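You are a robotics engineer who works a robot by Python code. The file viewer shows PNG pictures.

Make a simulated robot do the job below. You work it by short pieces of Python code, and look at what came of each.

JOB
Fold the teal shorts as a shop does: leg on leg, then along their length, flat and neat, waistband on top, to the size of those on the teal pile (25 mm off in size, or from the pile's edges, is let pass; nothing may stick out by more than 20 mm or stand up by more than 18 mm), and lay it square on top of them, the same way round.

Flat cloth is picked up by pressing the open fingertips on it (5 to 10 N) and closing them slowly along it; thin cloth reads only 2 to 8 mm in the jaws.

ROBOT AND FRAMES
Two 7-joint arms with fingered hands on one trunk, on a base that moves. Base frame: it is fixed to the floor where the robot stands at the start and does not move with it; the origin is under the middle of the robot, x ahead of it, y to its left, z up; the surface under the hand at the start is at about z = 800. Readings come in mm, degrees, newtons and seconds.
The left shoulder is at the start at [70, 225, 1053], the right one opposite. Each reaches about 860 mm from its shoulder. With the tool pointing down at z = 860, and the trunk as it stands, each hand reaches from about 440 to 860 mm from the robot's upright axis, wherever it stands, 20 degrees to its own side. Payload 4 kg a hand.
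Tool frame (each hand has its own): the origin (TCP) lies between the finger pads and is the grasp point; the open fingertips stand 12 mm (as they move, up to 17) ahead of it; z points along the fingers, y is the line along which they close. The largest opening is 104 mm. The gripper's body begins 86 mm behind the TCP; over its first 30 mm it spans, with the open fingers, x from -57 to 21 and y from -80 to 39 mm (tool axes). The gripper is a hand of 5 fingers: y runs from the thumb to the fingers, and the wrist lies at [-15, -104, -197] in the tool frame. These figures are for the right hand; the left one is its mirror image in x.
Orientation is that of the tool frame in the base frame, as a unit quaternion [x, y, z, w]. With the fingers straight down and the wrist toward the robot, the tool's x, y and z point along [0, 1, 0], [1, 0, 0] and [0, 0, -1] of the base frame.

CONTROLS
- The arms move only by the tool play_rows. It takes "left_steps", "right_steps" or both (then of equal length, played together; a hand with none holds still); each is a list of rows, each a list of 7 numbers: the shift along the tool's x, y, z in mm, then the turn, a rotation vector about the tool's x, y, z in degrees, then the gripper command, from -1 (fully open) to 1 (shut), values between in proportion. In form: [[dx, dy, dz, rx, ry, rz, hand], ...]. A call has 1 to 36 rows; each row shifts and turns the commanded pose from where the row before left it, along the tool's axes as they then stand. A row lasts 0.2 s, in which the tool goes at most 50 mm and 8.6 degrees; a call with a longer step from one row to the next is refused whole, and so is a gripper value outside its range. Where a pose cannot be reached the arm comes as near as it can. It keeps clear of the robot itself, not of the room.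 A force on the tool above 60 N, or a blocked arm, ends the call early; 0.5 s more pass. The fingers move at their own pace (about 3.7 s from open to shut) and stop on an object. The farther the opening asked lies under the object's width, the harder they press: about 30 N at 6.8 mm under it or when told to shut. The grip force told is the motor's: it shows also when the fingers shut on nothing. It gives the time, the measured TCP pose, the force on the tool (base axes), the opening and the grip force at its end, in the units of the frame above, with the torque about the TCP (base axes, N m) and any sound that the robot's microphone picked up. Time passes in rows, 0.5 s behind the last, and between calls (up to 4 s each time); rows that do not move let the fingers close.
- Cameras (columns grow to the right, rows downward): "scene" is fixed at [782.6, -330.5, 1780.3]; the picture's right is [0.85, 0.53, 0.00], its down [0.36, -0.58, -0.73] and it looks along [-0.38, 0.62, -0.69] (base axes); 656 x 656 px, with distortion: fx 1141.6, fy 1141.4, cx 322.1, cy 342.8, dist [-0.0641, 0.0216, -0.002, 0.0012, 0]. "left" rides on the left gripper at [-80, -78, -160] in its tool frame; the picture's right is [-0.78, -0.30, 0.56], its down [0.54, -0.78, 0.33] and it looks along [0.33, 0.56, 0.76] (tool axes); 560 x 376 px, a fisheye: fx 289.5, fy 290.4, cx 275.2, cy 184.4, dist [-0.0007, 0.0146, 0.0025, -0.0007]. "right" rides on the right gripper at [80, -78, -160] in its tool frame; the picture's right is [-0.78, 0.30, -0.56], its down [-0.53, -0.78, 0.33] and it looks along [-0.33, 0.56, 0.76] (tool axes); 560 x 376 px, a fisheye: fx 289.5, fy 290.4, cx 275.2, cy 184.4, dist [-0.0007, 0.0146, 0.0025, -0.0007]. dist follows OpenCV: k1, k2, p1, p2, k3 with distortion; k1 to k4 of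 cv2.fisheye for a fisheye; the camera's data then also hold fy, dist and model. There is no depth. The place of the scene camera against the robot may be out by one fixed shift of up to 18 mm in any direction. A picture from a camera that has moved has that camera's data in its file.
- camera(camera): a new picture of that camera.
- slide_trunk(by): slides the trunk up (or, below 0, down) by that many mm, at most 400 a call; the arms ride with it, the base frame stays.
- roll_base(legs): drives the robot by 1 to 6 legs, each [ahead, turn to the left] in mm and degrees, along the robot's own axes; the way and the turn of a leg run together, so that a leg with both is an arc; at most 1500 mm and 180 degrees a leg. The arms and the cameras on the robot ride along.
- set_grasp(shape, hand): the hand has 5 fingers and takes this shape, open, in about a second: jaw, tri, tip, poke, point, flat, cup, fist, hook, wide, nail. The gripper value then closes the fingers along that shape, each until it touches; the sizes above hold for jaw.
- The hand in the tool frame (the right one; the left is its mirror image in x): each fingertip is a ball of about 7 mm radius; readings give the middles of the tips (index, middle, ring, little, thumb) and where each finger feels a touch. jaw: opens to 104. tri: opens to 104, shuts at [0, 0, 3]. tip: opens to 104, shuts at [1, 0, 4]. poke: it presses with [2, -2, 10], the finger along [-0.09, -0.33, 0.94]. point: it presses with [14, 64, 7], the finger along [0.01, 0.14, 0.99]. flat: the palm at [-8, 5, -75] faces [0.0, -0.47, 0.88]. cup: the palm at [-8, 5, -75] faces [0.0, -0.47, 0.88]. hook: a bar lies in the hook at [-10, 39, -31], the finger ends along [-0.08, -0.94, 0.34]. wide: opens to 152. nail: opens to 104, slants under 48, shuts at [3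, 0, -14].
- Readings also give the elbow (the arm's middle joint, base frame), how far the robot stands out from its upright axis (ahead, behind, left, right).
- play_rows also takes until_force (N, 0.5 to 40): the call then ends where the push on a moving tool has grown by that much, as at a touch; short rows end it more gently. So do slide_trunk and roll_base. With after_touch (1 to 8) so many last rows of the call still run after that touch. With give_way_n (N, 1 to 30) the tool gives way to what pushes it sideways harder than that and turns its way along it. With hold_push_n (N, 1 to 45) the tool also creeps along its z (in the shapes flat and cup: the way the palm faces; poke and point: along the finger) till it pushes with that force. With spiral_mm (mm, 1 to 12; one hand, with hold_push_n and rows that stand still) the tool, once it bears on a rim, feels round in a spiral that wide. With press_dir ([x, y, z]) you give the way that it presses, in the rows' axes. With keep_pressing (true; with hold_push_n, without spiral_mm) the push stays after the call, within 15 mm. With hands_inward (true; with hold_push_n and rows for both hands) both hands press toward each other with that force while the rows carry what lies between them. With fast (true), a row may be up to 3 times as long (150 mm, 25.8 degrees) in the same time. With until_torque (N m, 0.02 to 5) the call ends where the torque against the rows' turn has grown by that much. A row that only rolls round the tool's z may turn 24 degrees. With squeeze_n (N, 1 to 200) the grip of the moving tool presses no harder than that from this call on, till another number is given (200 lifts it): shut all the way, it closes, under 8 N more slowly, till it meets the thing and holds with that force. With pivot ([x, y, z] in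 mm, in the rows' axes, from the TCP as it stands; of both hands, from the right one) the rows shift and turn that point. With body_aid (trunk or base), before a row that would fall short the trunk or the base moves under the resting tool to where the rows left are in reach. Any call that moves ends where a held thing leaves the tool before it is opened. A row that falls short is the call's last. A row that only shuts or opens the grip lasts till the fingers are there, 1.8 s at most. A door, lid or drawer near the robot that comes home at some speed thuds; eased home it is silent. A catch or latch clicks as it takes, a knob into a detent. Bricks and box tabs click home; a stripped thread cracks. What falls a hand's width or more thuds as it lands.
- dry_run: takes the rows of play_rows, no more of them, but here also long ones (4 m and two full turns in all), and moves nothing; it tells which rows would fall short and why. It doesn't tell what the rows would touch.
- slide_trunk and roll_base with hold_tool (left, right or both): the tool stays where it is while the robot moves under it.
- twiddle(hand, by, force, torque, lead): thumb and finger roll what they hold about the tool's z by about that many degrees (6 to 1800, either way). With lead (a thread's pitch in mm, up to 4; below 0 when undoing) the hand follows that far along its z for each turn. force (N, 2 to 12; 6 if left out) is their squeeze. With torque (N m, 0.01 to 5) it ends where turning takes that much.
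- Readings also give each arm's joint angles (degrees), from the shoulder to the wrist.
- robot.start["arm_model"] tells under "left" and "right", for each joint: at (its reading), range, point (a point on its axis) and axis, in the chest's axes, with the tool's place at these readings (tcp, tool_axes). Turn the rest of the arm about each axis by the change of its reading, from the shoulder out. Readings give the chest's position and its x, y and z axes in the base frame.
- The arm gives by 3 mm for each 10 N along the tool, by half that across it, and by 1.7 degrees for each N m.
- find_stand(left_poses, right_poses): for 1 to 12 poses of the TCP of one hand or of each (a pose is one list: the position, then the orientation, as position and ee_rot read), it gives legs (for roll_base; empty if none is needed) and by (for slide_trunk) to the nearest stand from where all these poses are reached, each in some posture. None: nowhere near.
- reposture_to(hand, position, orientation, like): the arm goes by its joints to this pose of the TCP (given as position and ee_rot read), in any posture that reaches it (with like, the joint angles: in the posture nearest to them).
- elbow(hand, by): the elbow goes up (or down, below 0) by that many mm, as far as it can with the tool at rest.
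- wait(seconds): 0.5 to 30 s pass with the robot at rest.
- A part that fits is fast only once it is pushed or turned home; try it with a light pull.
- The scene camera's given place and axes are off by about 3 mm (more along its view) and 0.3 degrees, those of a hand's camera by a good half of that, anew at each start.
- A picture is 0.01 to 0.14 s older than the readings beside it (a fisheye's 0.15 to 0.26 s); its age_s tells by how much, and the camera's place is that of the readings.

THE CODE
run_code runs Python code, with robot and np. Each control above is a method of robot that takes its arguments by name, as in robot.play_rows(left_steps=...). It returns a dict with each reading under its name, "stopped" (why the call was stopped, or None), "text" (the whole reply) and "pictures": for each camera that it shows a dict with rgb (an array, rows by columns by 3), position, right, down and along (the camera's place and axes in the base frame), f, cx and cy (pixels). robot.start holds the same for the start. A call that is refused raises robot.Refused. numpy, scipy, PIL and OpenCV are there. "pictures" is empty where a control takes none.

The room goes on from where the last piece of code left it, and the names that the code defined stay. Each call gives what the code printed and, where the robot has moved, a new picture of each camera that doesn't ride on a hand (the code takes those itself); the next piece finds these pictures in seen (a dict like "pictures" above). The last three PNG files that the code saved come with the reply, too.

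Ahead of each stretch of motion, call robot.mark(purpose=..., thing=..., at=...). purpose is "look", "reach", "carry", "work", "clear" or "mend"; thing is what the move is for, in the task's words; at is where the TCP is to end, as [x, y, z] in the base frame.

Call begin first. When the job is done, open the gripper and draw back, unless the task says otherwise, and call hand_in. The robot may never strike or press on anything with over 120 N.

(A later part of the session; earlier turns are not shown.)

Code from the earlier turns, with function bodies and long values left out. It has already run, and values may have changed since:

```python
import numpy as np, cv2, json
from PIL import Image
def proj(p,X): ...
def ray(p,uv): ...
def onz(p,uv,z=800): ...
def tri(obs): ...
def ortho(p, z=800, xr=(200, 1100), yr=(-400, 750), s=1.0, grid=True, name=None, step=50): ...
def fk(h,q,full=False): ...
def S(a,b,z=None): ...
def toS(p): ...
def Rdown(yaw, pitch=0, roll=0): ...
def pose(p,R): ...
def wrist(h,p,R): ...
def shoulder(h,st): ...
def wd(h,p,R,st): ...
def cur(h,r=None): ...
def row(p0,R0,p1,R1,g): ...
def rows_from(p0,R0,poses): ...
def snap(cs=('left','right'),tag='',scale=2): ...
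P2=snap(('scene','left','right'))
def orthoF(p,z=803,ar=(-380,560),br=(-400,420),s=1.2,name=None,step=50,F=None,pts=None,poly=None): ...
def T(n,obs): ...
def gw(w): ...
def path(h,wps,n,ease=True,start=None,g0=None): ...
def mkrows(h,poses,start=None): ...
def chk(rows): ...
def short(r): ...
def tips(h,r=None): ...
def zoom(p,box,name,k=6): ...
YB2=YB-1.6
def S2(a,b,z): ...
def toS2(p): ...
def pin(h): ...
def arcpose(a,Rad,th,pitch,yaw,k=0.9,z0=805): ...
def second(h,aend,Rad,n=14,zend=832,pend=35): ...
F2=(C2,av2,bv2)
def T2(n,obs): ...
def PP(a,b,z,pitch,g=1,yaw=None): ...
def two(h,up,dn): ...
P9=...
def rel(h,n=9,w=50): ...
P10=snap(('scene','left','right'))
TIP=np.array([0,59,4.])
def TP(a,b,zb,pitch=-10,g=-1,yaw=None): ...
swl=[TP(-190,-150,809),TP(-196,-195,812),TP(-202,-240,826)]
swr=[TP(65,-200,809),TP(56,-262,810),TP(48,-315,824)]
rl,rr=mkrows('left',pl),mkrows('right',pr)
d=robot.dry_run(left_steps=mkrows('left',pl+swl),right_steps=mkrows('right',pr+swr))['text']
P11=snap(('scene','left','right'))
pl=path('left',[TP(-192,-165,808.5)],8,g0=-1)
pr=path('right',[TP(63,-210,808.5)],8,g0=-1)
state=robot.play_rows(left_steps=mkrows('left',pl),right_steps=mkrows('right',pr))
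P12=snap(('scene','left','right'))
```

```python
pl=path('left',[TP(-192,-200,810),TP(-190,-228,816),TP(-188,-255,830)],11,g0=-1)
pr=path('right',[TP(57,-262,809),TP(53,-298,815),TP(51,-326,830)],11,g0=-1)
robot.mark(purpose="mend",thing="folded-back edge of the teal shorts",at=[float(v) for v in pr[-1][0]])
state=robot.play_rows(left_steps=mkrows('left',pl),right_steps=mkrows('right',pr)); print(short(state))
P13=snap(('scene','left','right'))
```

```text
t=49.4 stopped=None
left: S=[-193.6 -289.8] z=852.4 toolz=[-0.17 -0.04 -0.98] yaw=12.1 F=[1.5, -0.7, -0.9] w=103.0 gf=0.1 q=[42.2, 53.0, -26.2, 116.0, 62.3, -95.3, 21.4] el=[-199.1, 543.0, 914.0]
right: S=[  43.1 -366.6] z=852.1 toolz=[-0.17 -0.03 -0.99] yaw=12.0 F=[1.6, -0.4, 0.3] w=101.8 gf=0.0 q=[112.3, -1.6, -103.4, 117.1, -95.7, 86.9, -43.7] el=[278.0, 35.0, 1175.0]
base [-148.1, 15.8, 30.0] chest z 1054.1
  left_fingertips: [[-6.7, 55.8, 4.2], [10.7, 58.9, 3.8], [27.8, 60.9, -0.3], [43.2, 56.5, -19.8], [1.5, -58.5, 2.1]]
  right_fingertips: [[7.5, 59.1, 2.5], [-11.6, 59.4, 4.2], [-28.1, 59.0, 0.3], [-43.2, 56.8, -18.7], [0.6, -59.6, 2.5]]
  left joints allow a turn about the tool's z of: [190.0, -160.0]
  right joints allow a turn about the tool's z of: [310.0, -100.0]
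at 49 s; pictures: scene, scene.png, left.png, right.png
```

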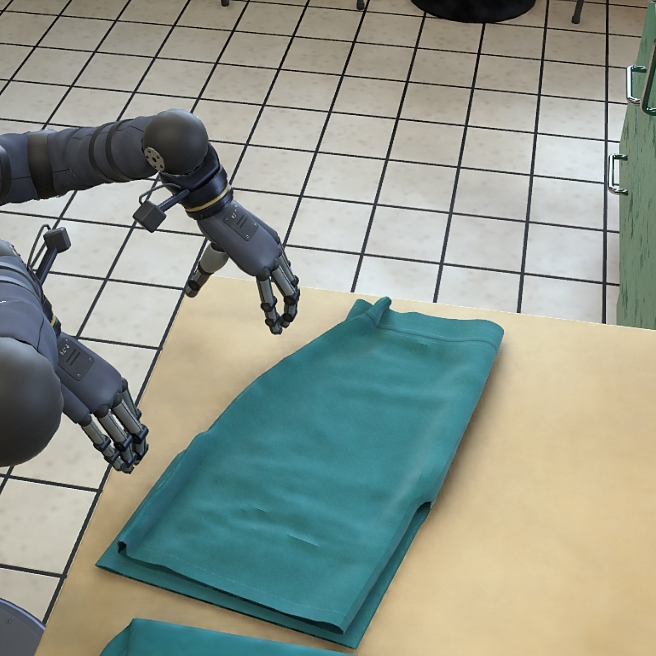

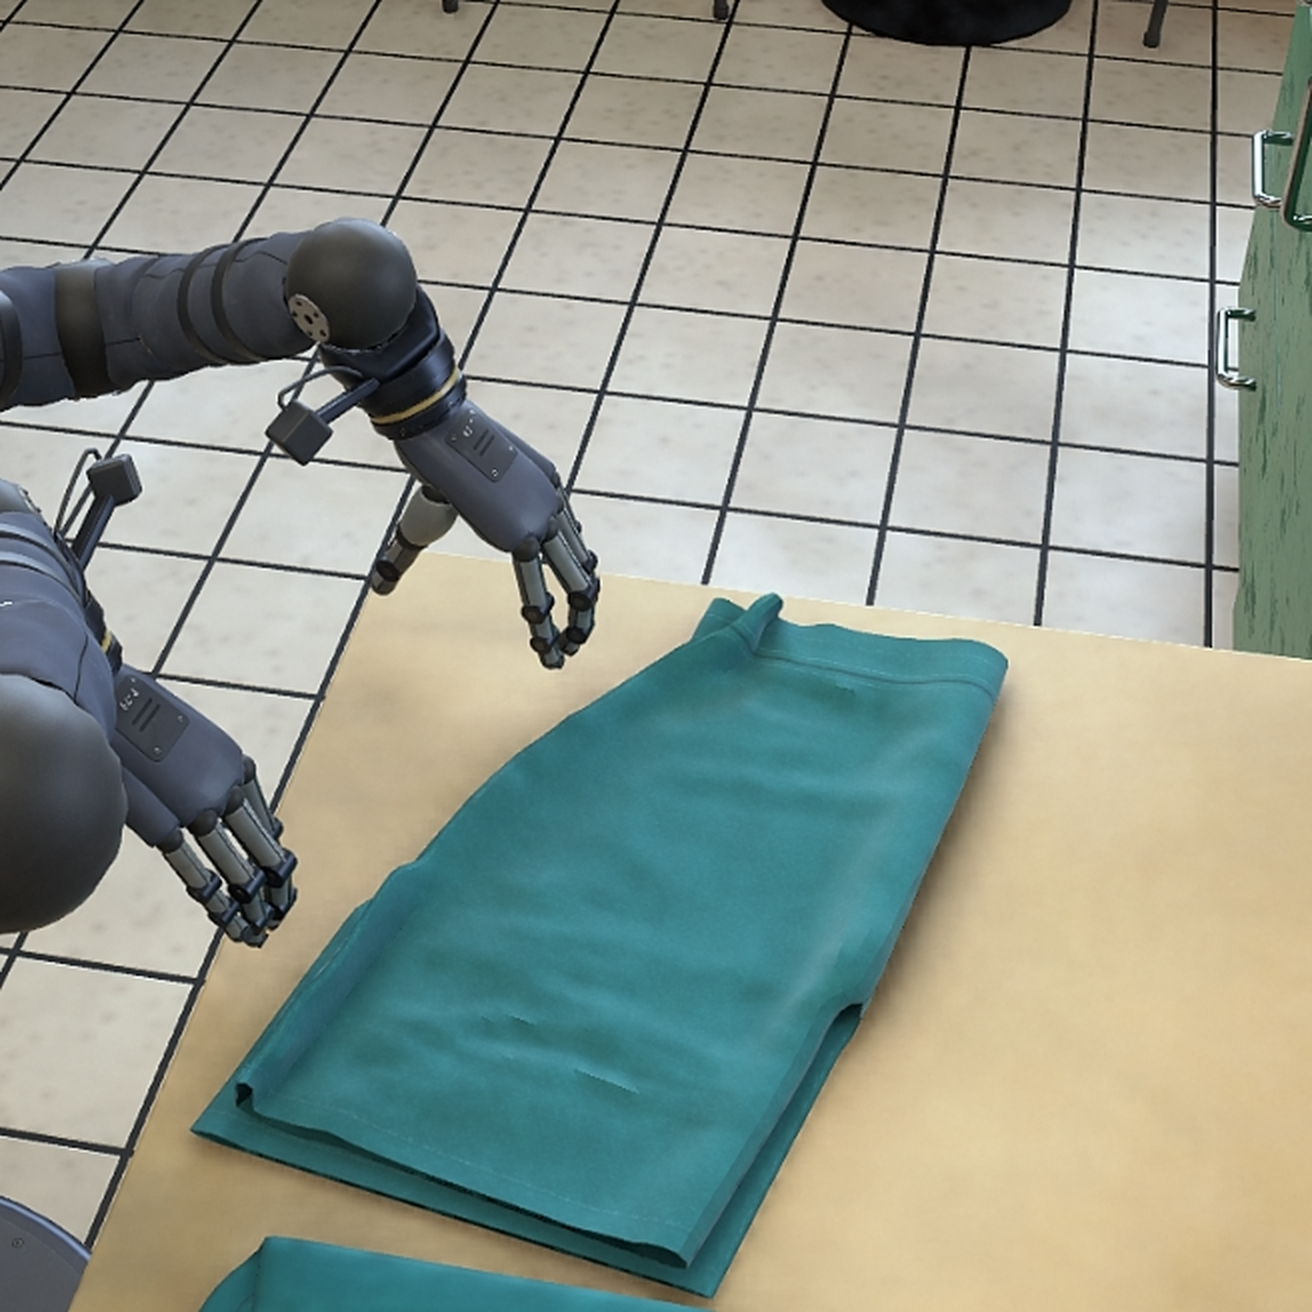

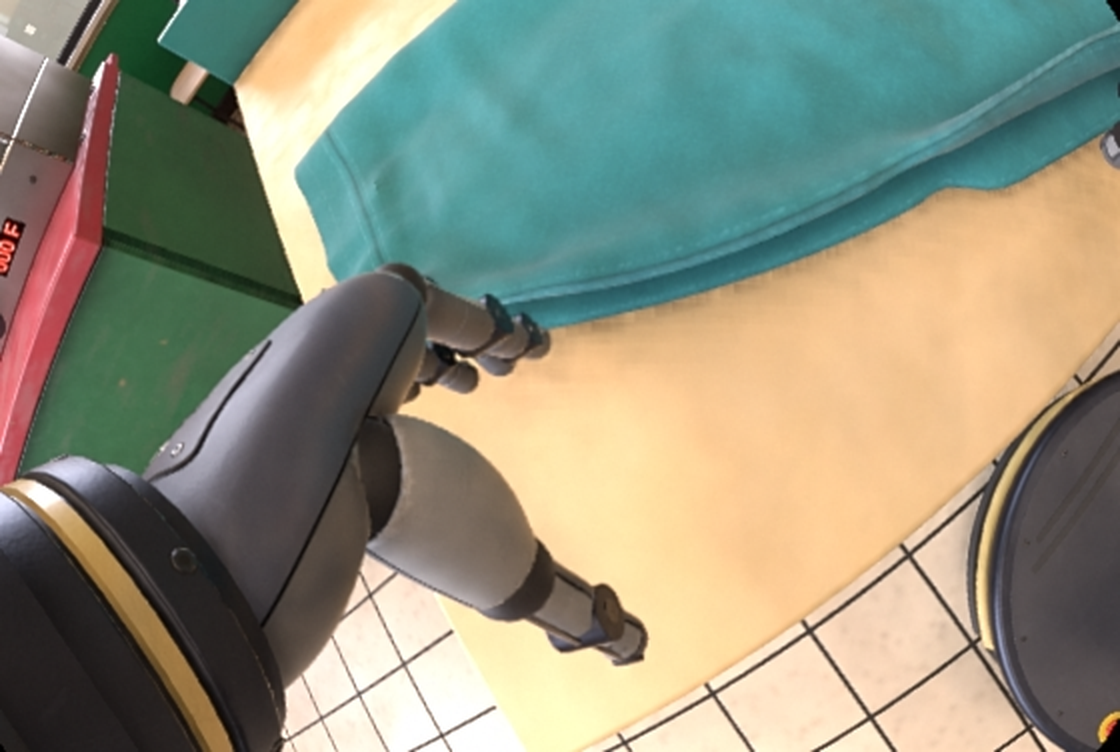

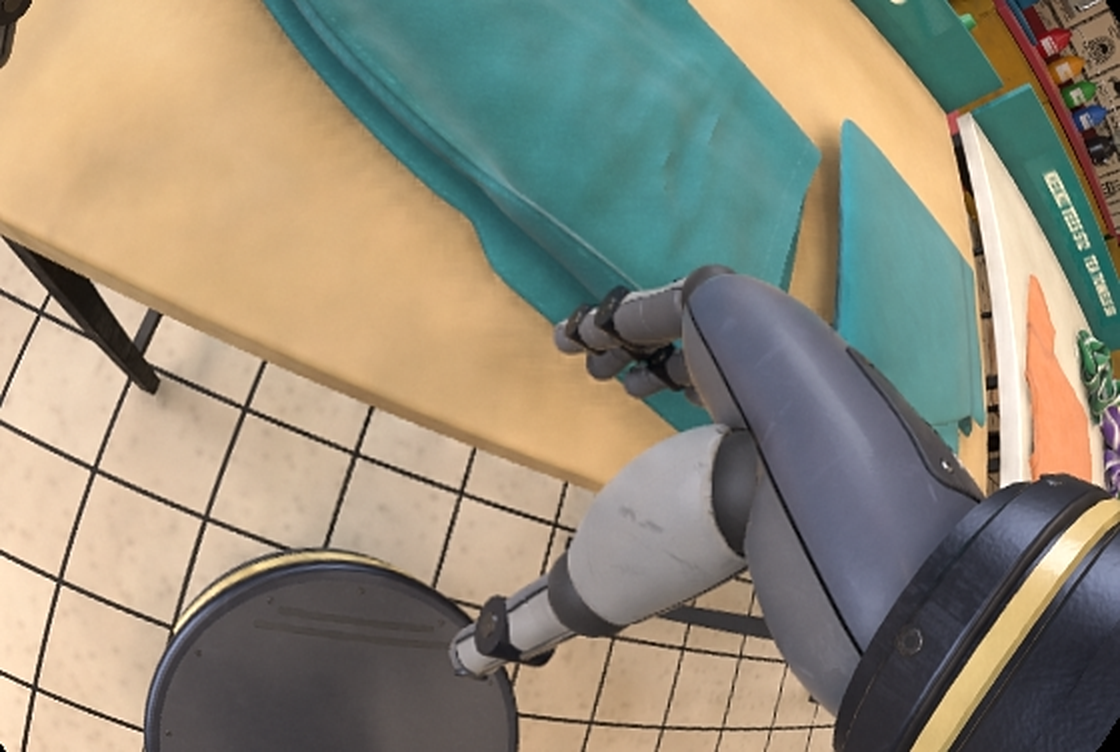

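```python
orthoF(P13['scene'],z=812,ar=(-340,260),br=(-360,60),s=2,name='a.png',F=F2,step=20)
a=zoom(P13['scene'],(320,270,440,360),None,7); b=zoom(P13['scene'],(80,500,200,590),None,7)
c=zoom(P13['left'],(440,0,560,90),None,7); d=zoom(P13['right'],(210,70,330,160),None,7)
im=Image.new('RGB',(1680,1260)); im.paste(a,(0,0)); im.paste(b,(840,0)); im.paste(c,(0,630)); im.paste(d,(840,630)); im.save('b.png')
```

```text
at 49 s; pictures: a.png, b.png
```

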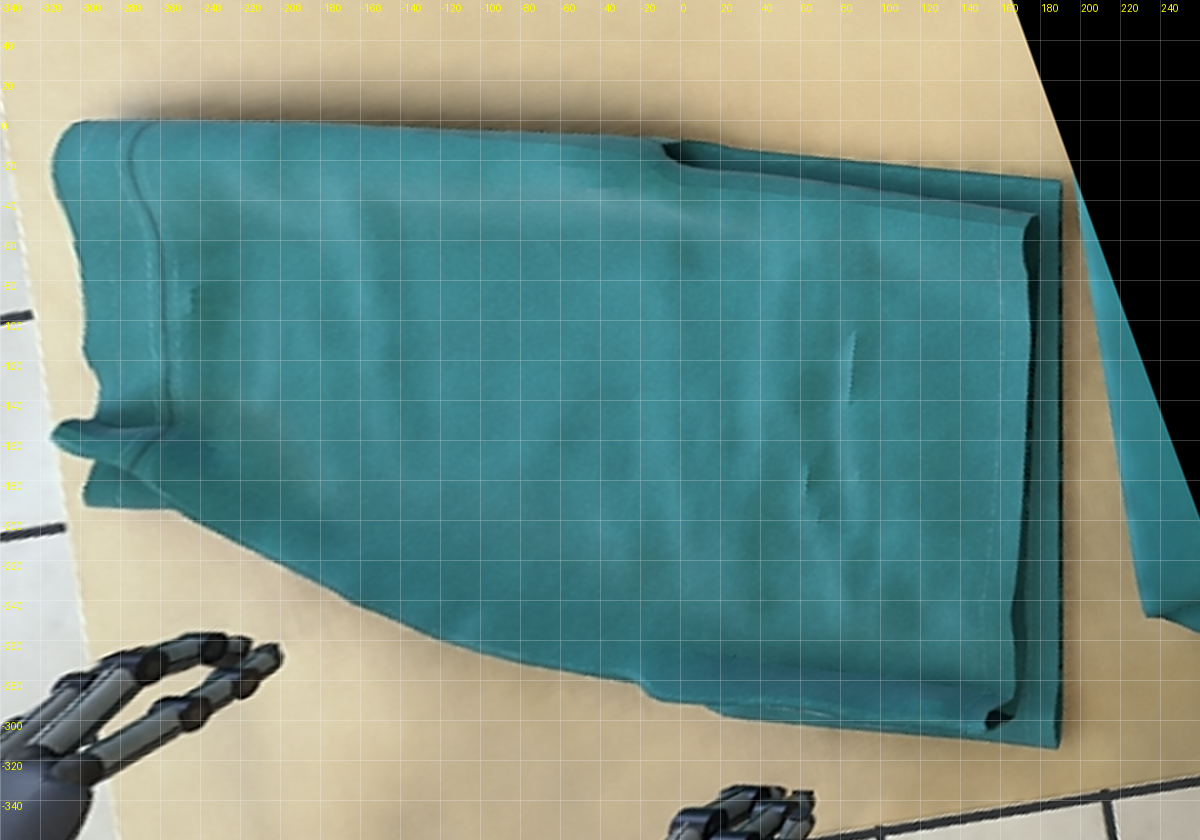

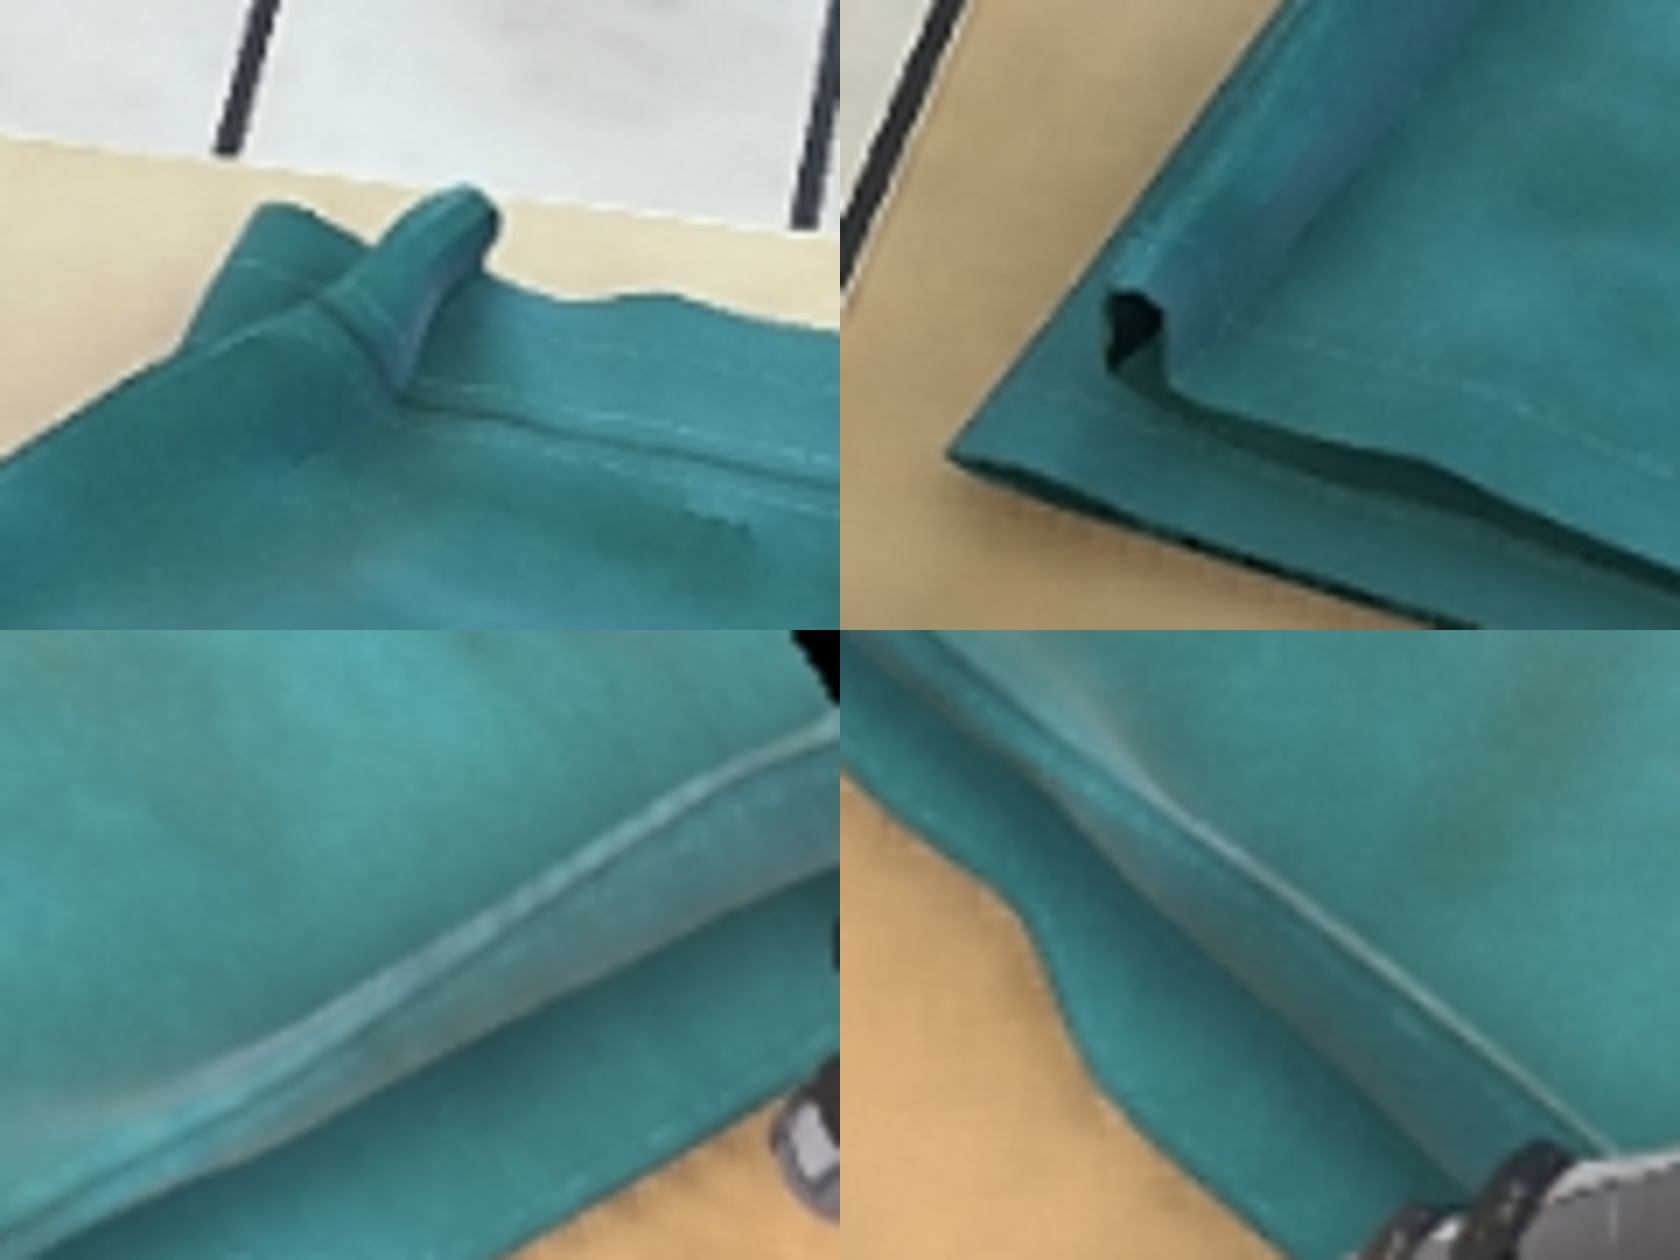

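```python
al=path('left',[TP(-235,-195,858),TP(-262,-130,848),TP(-266,-120,811)],10,g0=-1)
ar=path('right',[TP(100,-300,850),TP(135,-262,838),TP(138,-252,808)],10,g0=-1)
bl=path('left',[TP(-267,-160,811),TP(-268,-184,811)],9,g0=-1,start=al[-1][:2])
br=path('right',[TP(139,-285,808),TP(140,-304,808)],9,g0=-1,start=ar[-1][:2])
rl,rr=mkrows('left',al+bl),mkrows('right',ar+br); print(chk(rl),chk(rr))
d=robot.dry_run(left_steps=rl,right_steps=rr)['text']; print(d.split('\n')[0])
if d.startswith('every row'):
    robot.mark(purpose="mend",thing="curled corners of the teal shorts",at=[float(v) for v in br[-1][0]])
    state=robot.play_rows(left_steps=rl,right_steps=rr); print(short(state))
    P14=snap(('scene','left','right'))
```

```text
(np.float64(27.3), np.float64(0.1)) (np.float64(20.3), np.float64(0.2))
every row is in reach
t=53.6 stopped=None
left: S=[-271.4 -214.6] z=833.3 toolz=[-0.17 -0.03 -0.99] yaw=12.2 F=[1.0, -0.5, 0.1] w=103.0 gf=0.0 q=[50.2, 47.0, -29.8, 91.1, 59.1, -89.3, 4.4] el=[-154.0, 542.0, 917.0]
right: S=[ 133.2 -346.2] z=830.2 toolz=[-0.17 -0.04 -0.98] yaw=12.0 F=[0.0, -0.3, 0.4] w=101.8 gf=0.1 q=[111.8, 12.7, -109.0, 132.4, -102.0, 85.3, -42.1] el=[319.0, -37.0, 1168.0]
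base [-148.1, 15.8, 30.0] chest z 1052.4
  left_fingertips: [[-6.7, 55.8, 4.2], [10.7, 60.6, 3.9], [27.8, 60.9, -0.3], [43.2, 56.5, -19.8], [1.5, -58.5, 2.1]]
  right_fingertips: [[7.5, 59.1, 2.5], [-11.6, 59.4, 4.2], [-28.1, 59.0, 0.3], [-43.2, 56.8, -18.7], [0.6, -59.6, 2.5]]
  left joints allow a turn about the tool's z of: [90.0, -160.0]
  right joints allow a turn about the tool's z of: [270.0, -80.0]
at 54 s; pictures: scene, scene.png, left.png, right.png
```

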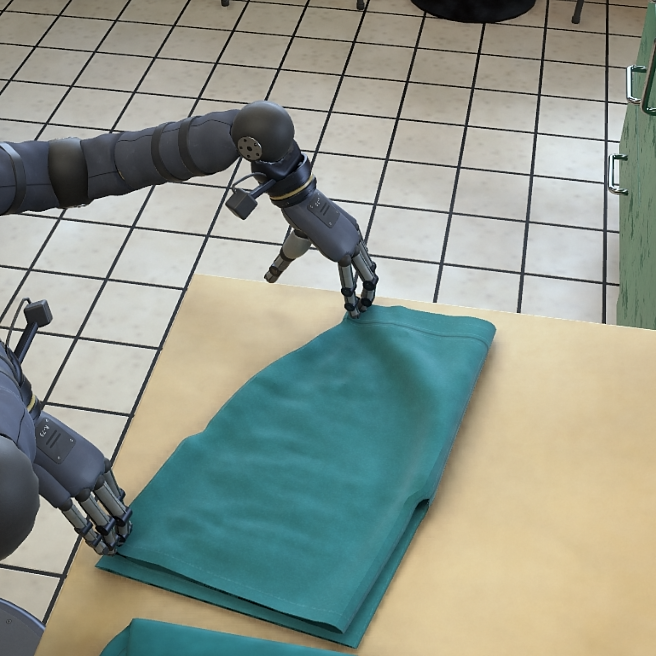

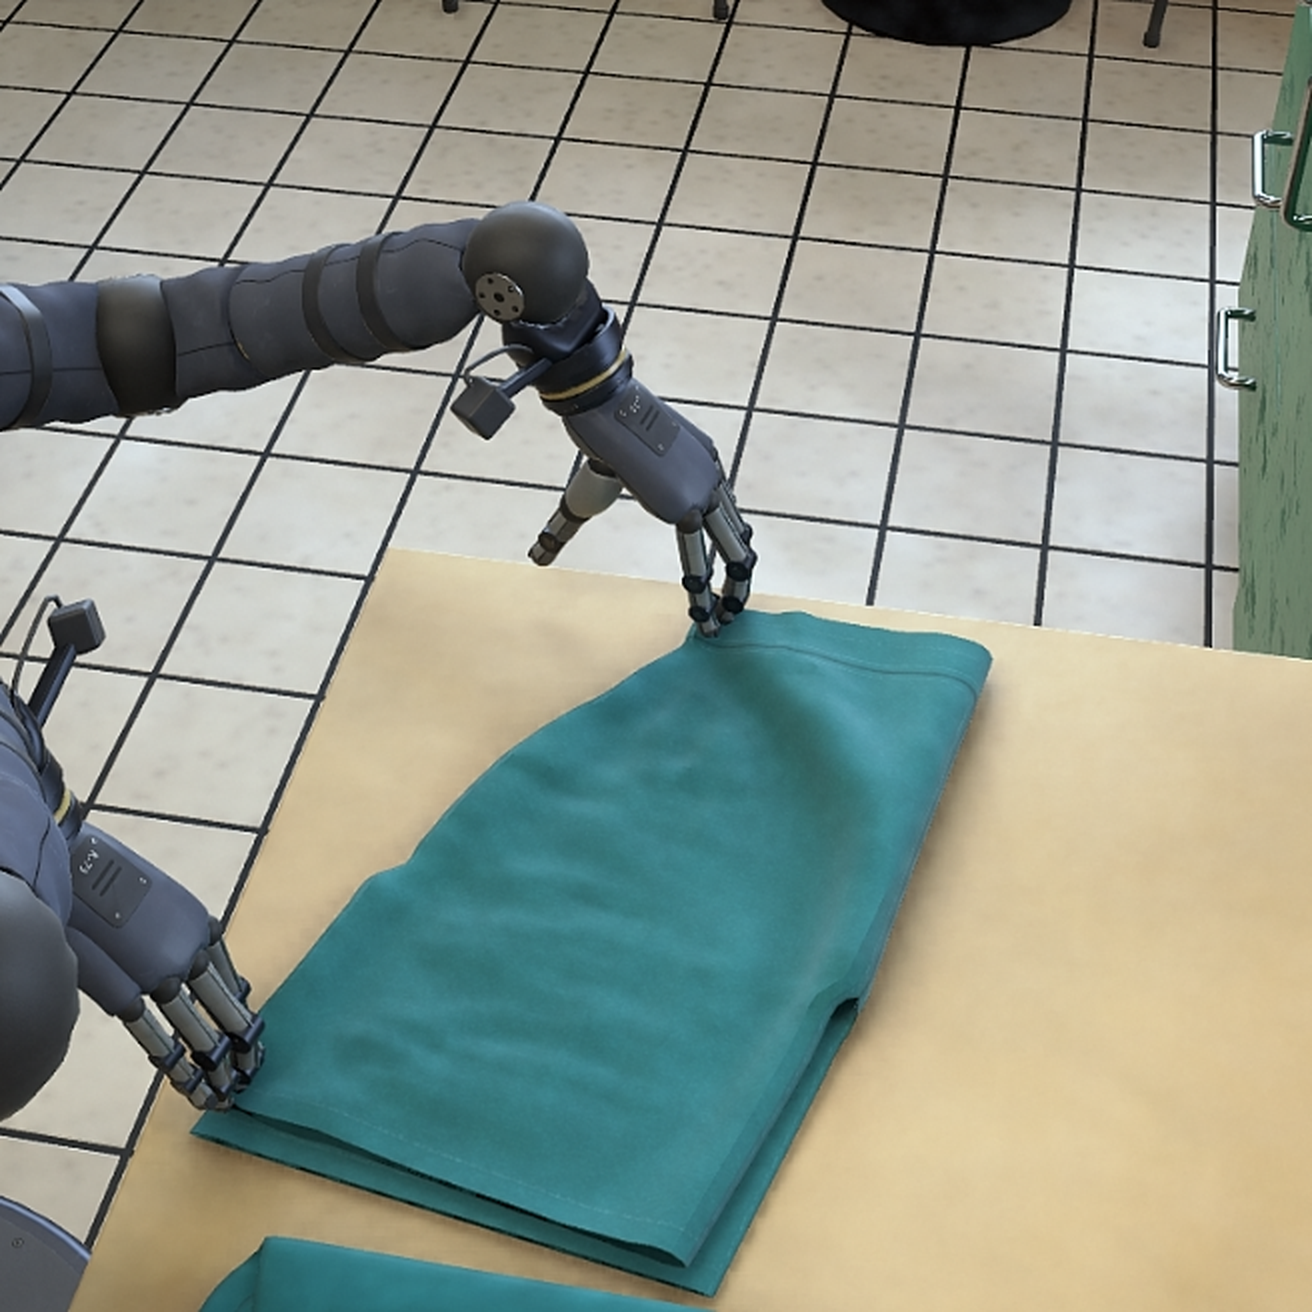

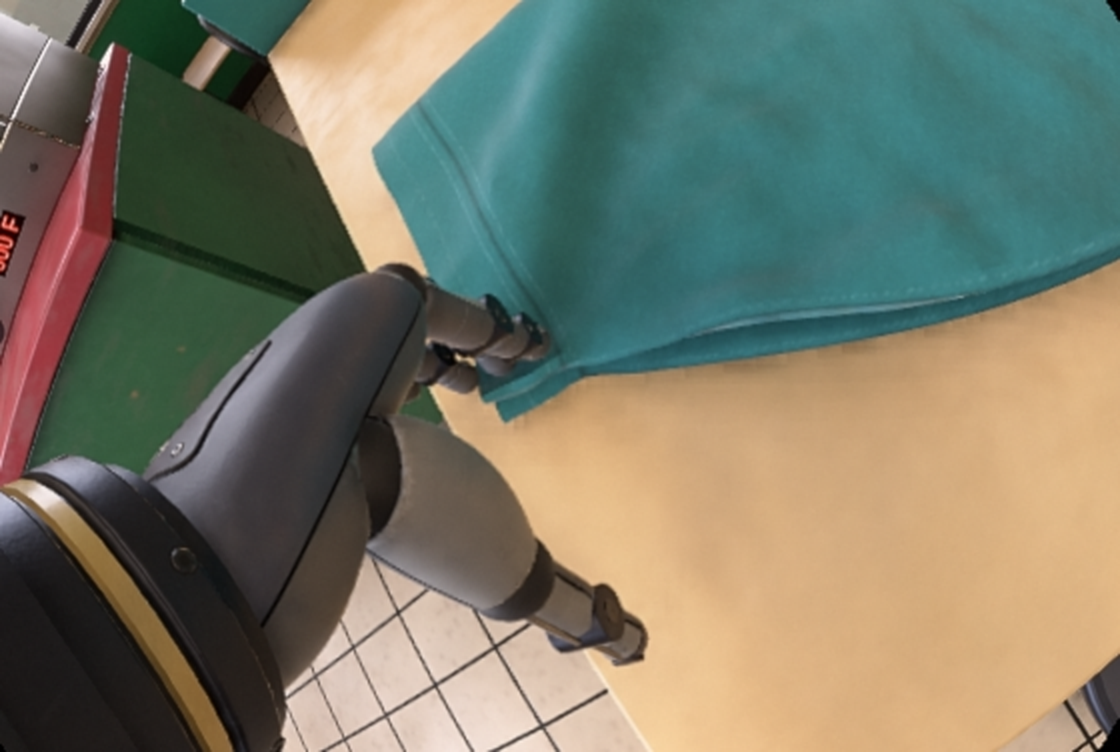

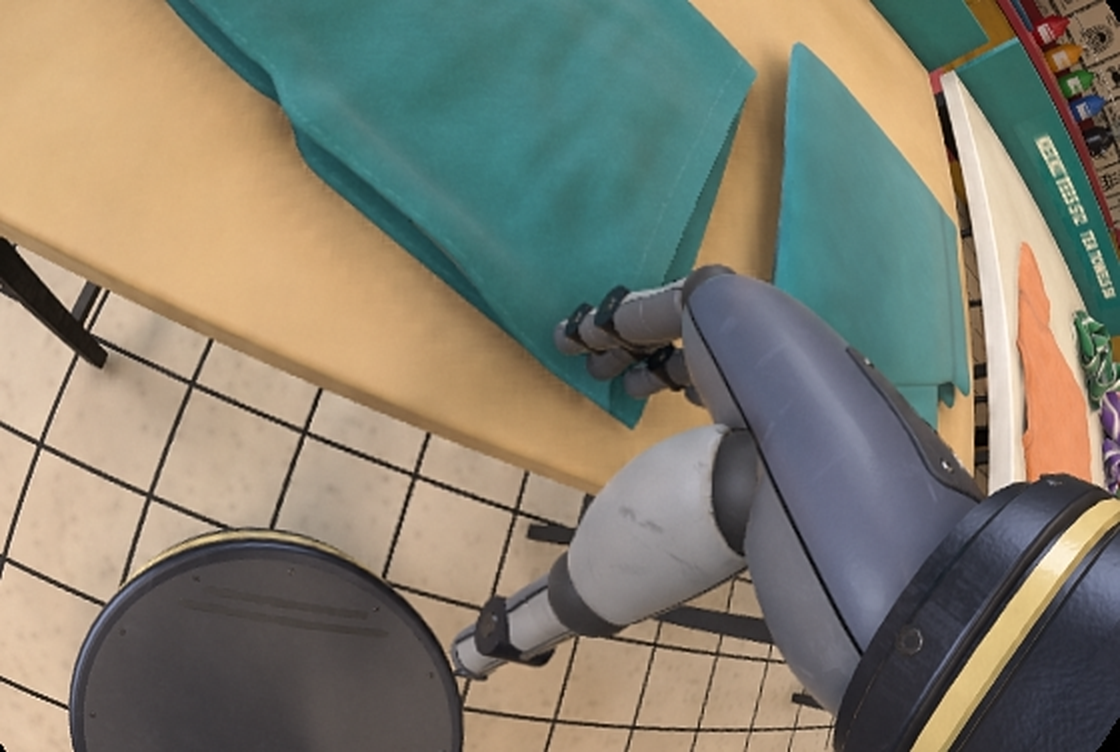

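```python
a=zoom(P14['right'],(370,10,500,230),None,5); b=zoom(P13['right'],(400,45,510,245),None,5)
im=Image.new('RGB',(1250,1100)); im.paste(a,(0,0)); im.paste(b,(660,0)); im.save('a.png')
a=zoom(P9['right'],(300,270,430,360),None,6); b=zoom(P10['right'],(310,270,440,360),None,6); c=zoom(P11['right'],(350,290,440,376),None,6); d=zoom(P0_left,(460,0,560,170),None,5)
im=Image.new('RGB',(1600,1400)); im.paste(a,(0,0)); im.paste(b,(800,0)); im.paste(c,(0,550)); im.paste(d,(800,550)); im.save('b.png')
```

```text
at 54 s; pictures: a.png, b.png
```

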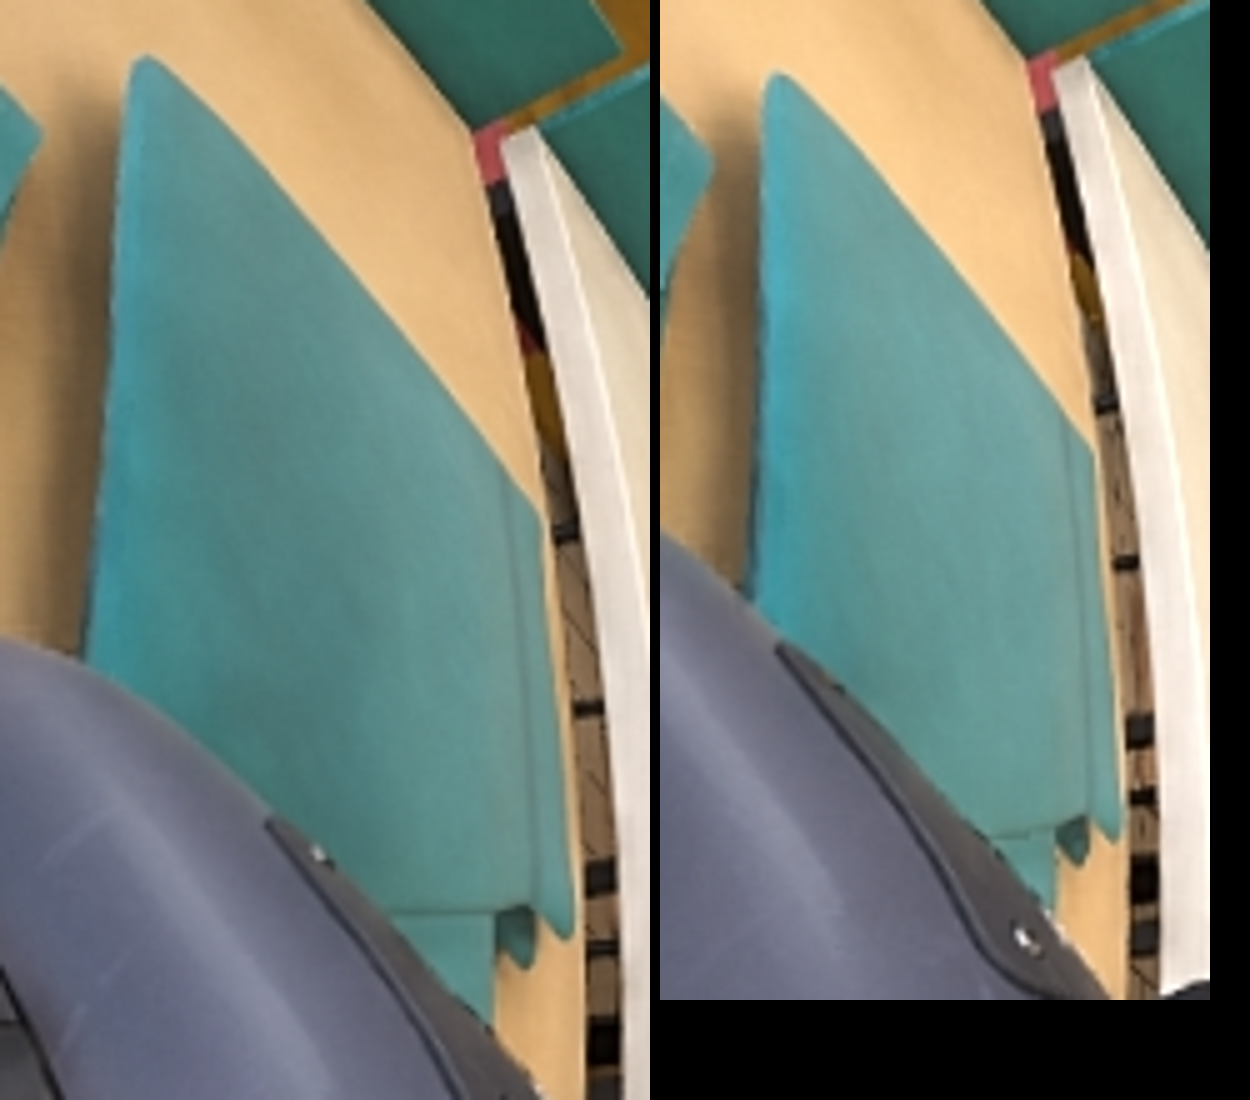

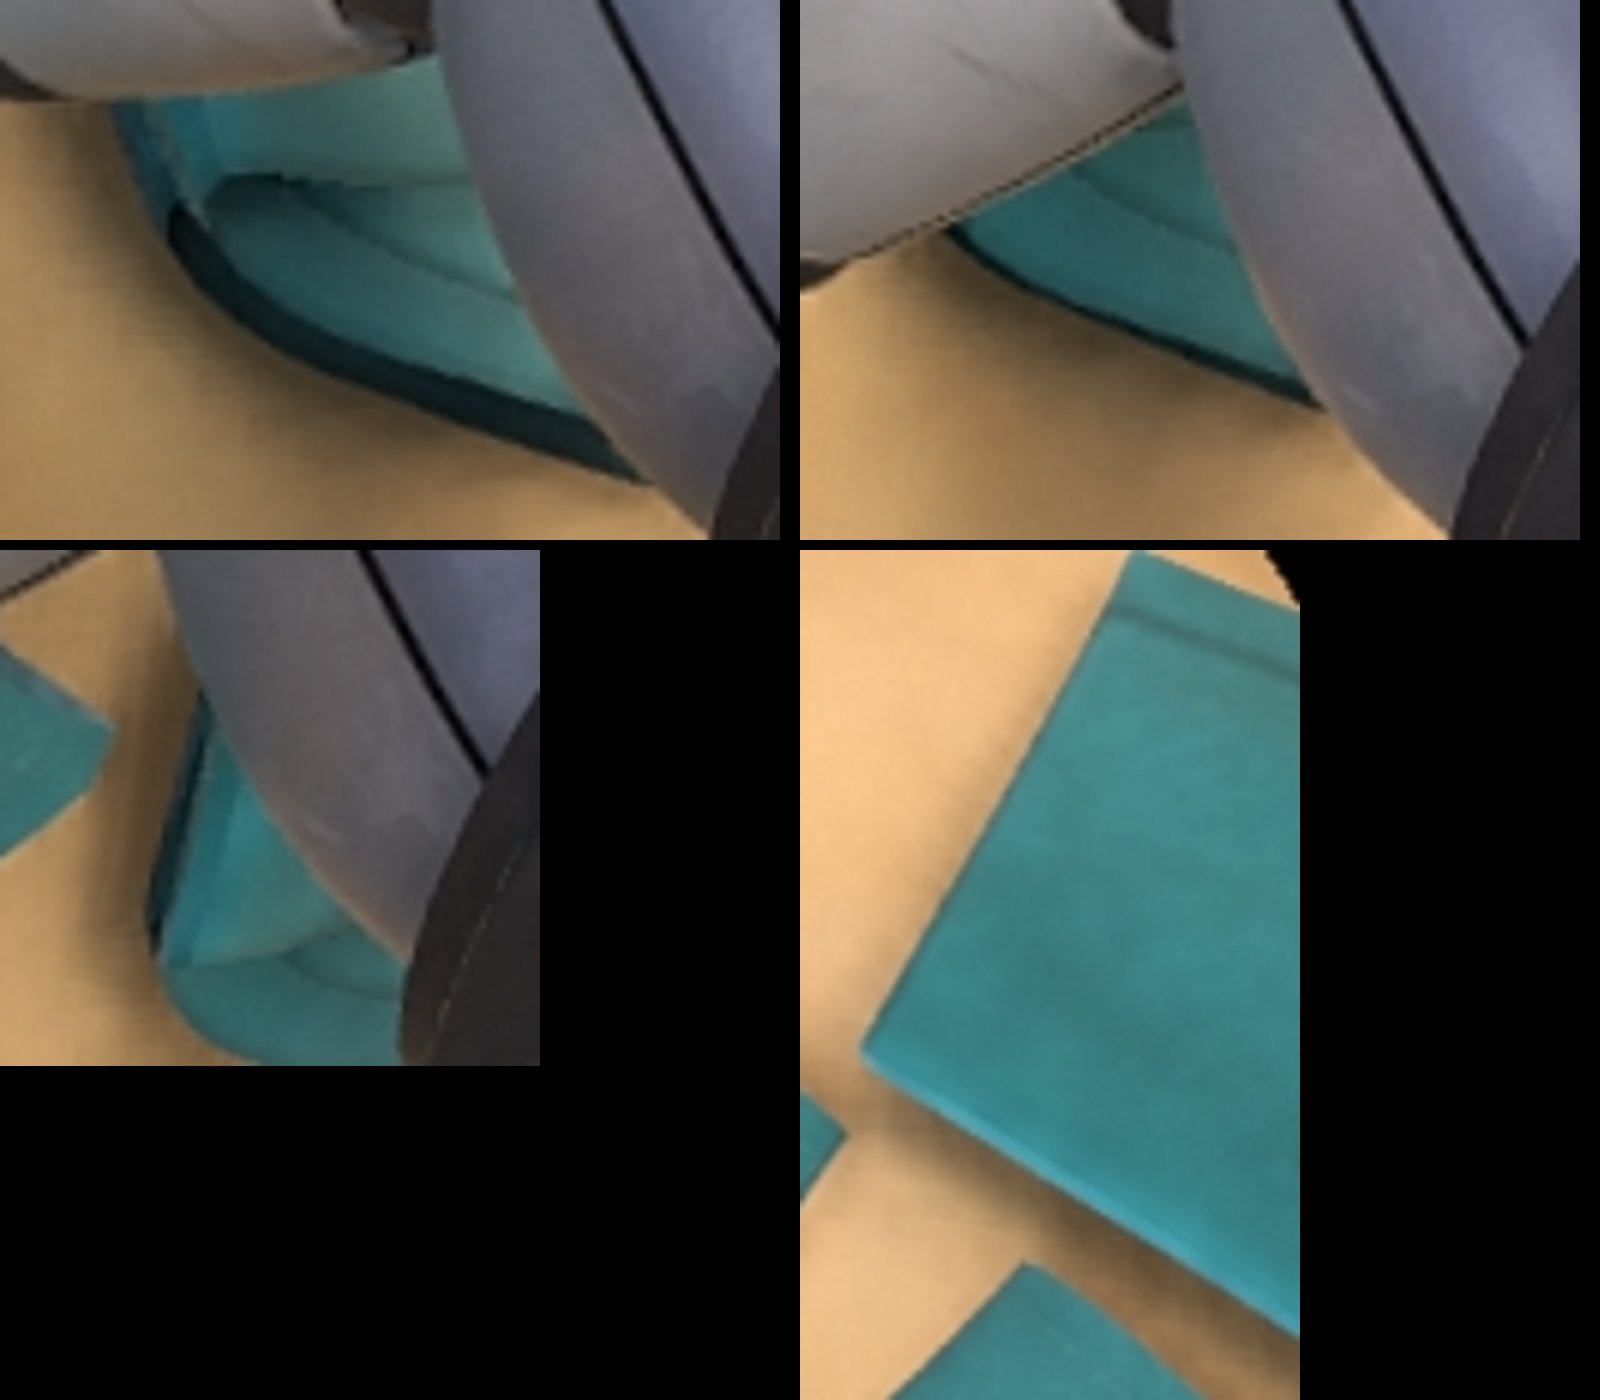

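```python
def T1(n,obs,f=None):
    X,e=tri([(p,np.array(uv,float)-0.5) for p,uv in obs]); print(n,X.round(1),toS2(X),e); return X
FR=T1('far right',[(P14['right'],(478,114)),(P13['right'],(486.6,135.4)),(P0_right,(269.7,196.2)),(P2['right'],(377.5,353.5)),(P0_left,(527,0.5))])
FL=T1('far left',[(P14['right'],(399.4,21.2)),(P13['right'],(423.6,59.6)),(P0_right,(130,162.6)),(P0_left,(472.6,99.5)),(P11['right'],(418,125)),(P12['right'],(425.5,91))])
NL=T1('near left',[(P0_right,(104,341)),(P0_scene,(133,618.5)),(P11['right'],(377.5,359.5))])
T1('tip A',[(P14['right'],(483.6,197.6)),(P13['right'],(491.6,213))])
T1('tip B',[(P14['right'],(475.4,203.6)),(P13['right'],(483.8,218))])
T1('hem/top junction',[(P14['right'],(469,192.4)),(P0_right,(231.5,309))])
for z in (810,815,820):
    print(z,[toS2(onz(P14['right'],np.array(uv)-.5,z)) for uv in [(483.6,197.6),(475.4,203.6),(476.6,191),(469,192.4)]])
d=(FR-FL)[:2]; print(np.linalg.norm(d),np.degrees(np.arctan2(d[1],d[0]))+90, np.linalg.norm((NL-FL)[:2]),np.degrees(np.arctan2(*(FL-NL)[[1,0]])))
YP=21.3; bp=np.array([np.cos(np.radians(YP)),np.sin(np.radians(YP))]); ap=np.array([bp[1],-bp[0]]); OP=np.array([555.,194.]); FP=(OP,ap,bp)
def toP(p): d=np.array(p[:2])-OP; return np.array([d@ap,d@bp]).round(1)
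def SP(a,b,z): p=OP+a*ap+b*bp; return np.array([p[0],p[1],z])
orthoF(P0_right,z=818,ar=(-40,320),br=(-350,40),s=2.5,name='a.png',F=FP,step=20)
orthoF(P14['right'],z=818,ar=(-40,320),br=(-350,40),s=2.5,name='b.png',F=FP,step=20)
```

```text
far right [647.9 -52.8 827. ] [460.6  67.7] [4.5, 4.9, 0.3, 2.4, 6.5]
far left [551.4 194.1 829.6] [198.9  25.1] [1.7, 2.4, 1.0, 3.5, 1.9, 0.9]
near left [296.6 100.  820.8] [ 237.5 -243.8] [1.2, 1.4, 0.2]
tip A [439.9 -88.3 843.7] [ 451.7 -143.1] [0.7, 0.7]
tip B [ 442.6 -100.9  823. ] [ 464.6 -143.2] [0.1, 0.1]
hem/top junction [424.9 -58.1 830.8] [ 419.  -151.5] [0.3, 0.3]
810 [array([533.5, -88. ]), array([ 493.9, -124.1]), array([496.3, -96.2]), array([ 462.5, -120. ])]
815 [array([521.1, -96.4]), array([ 482.5, -131.5]), array([ 484.9, -104.4]), array([ 452. , -127.6])]
820 [array([ 508.7, -104.8]), array([ 471.2, -138.9]), array([ 473.5, -112.5]), array([ 441.5, -135.1])]
265.1640695001298 21.353419460510324 271.6432283308434 20.283389071924827
at 54 s; pictures: a.png, b.png
```

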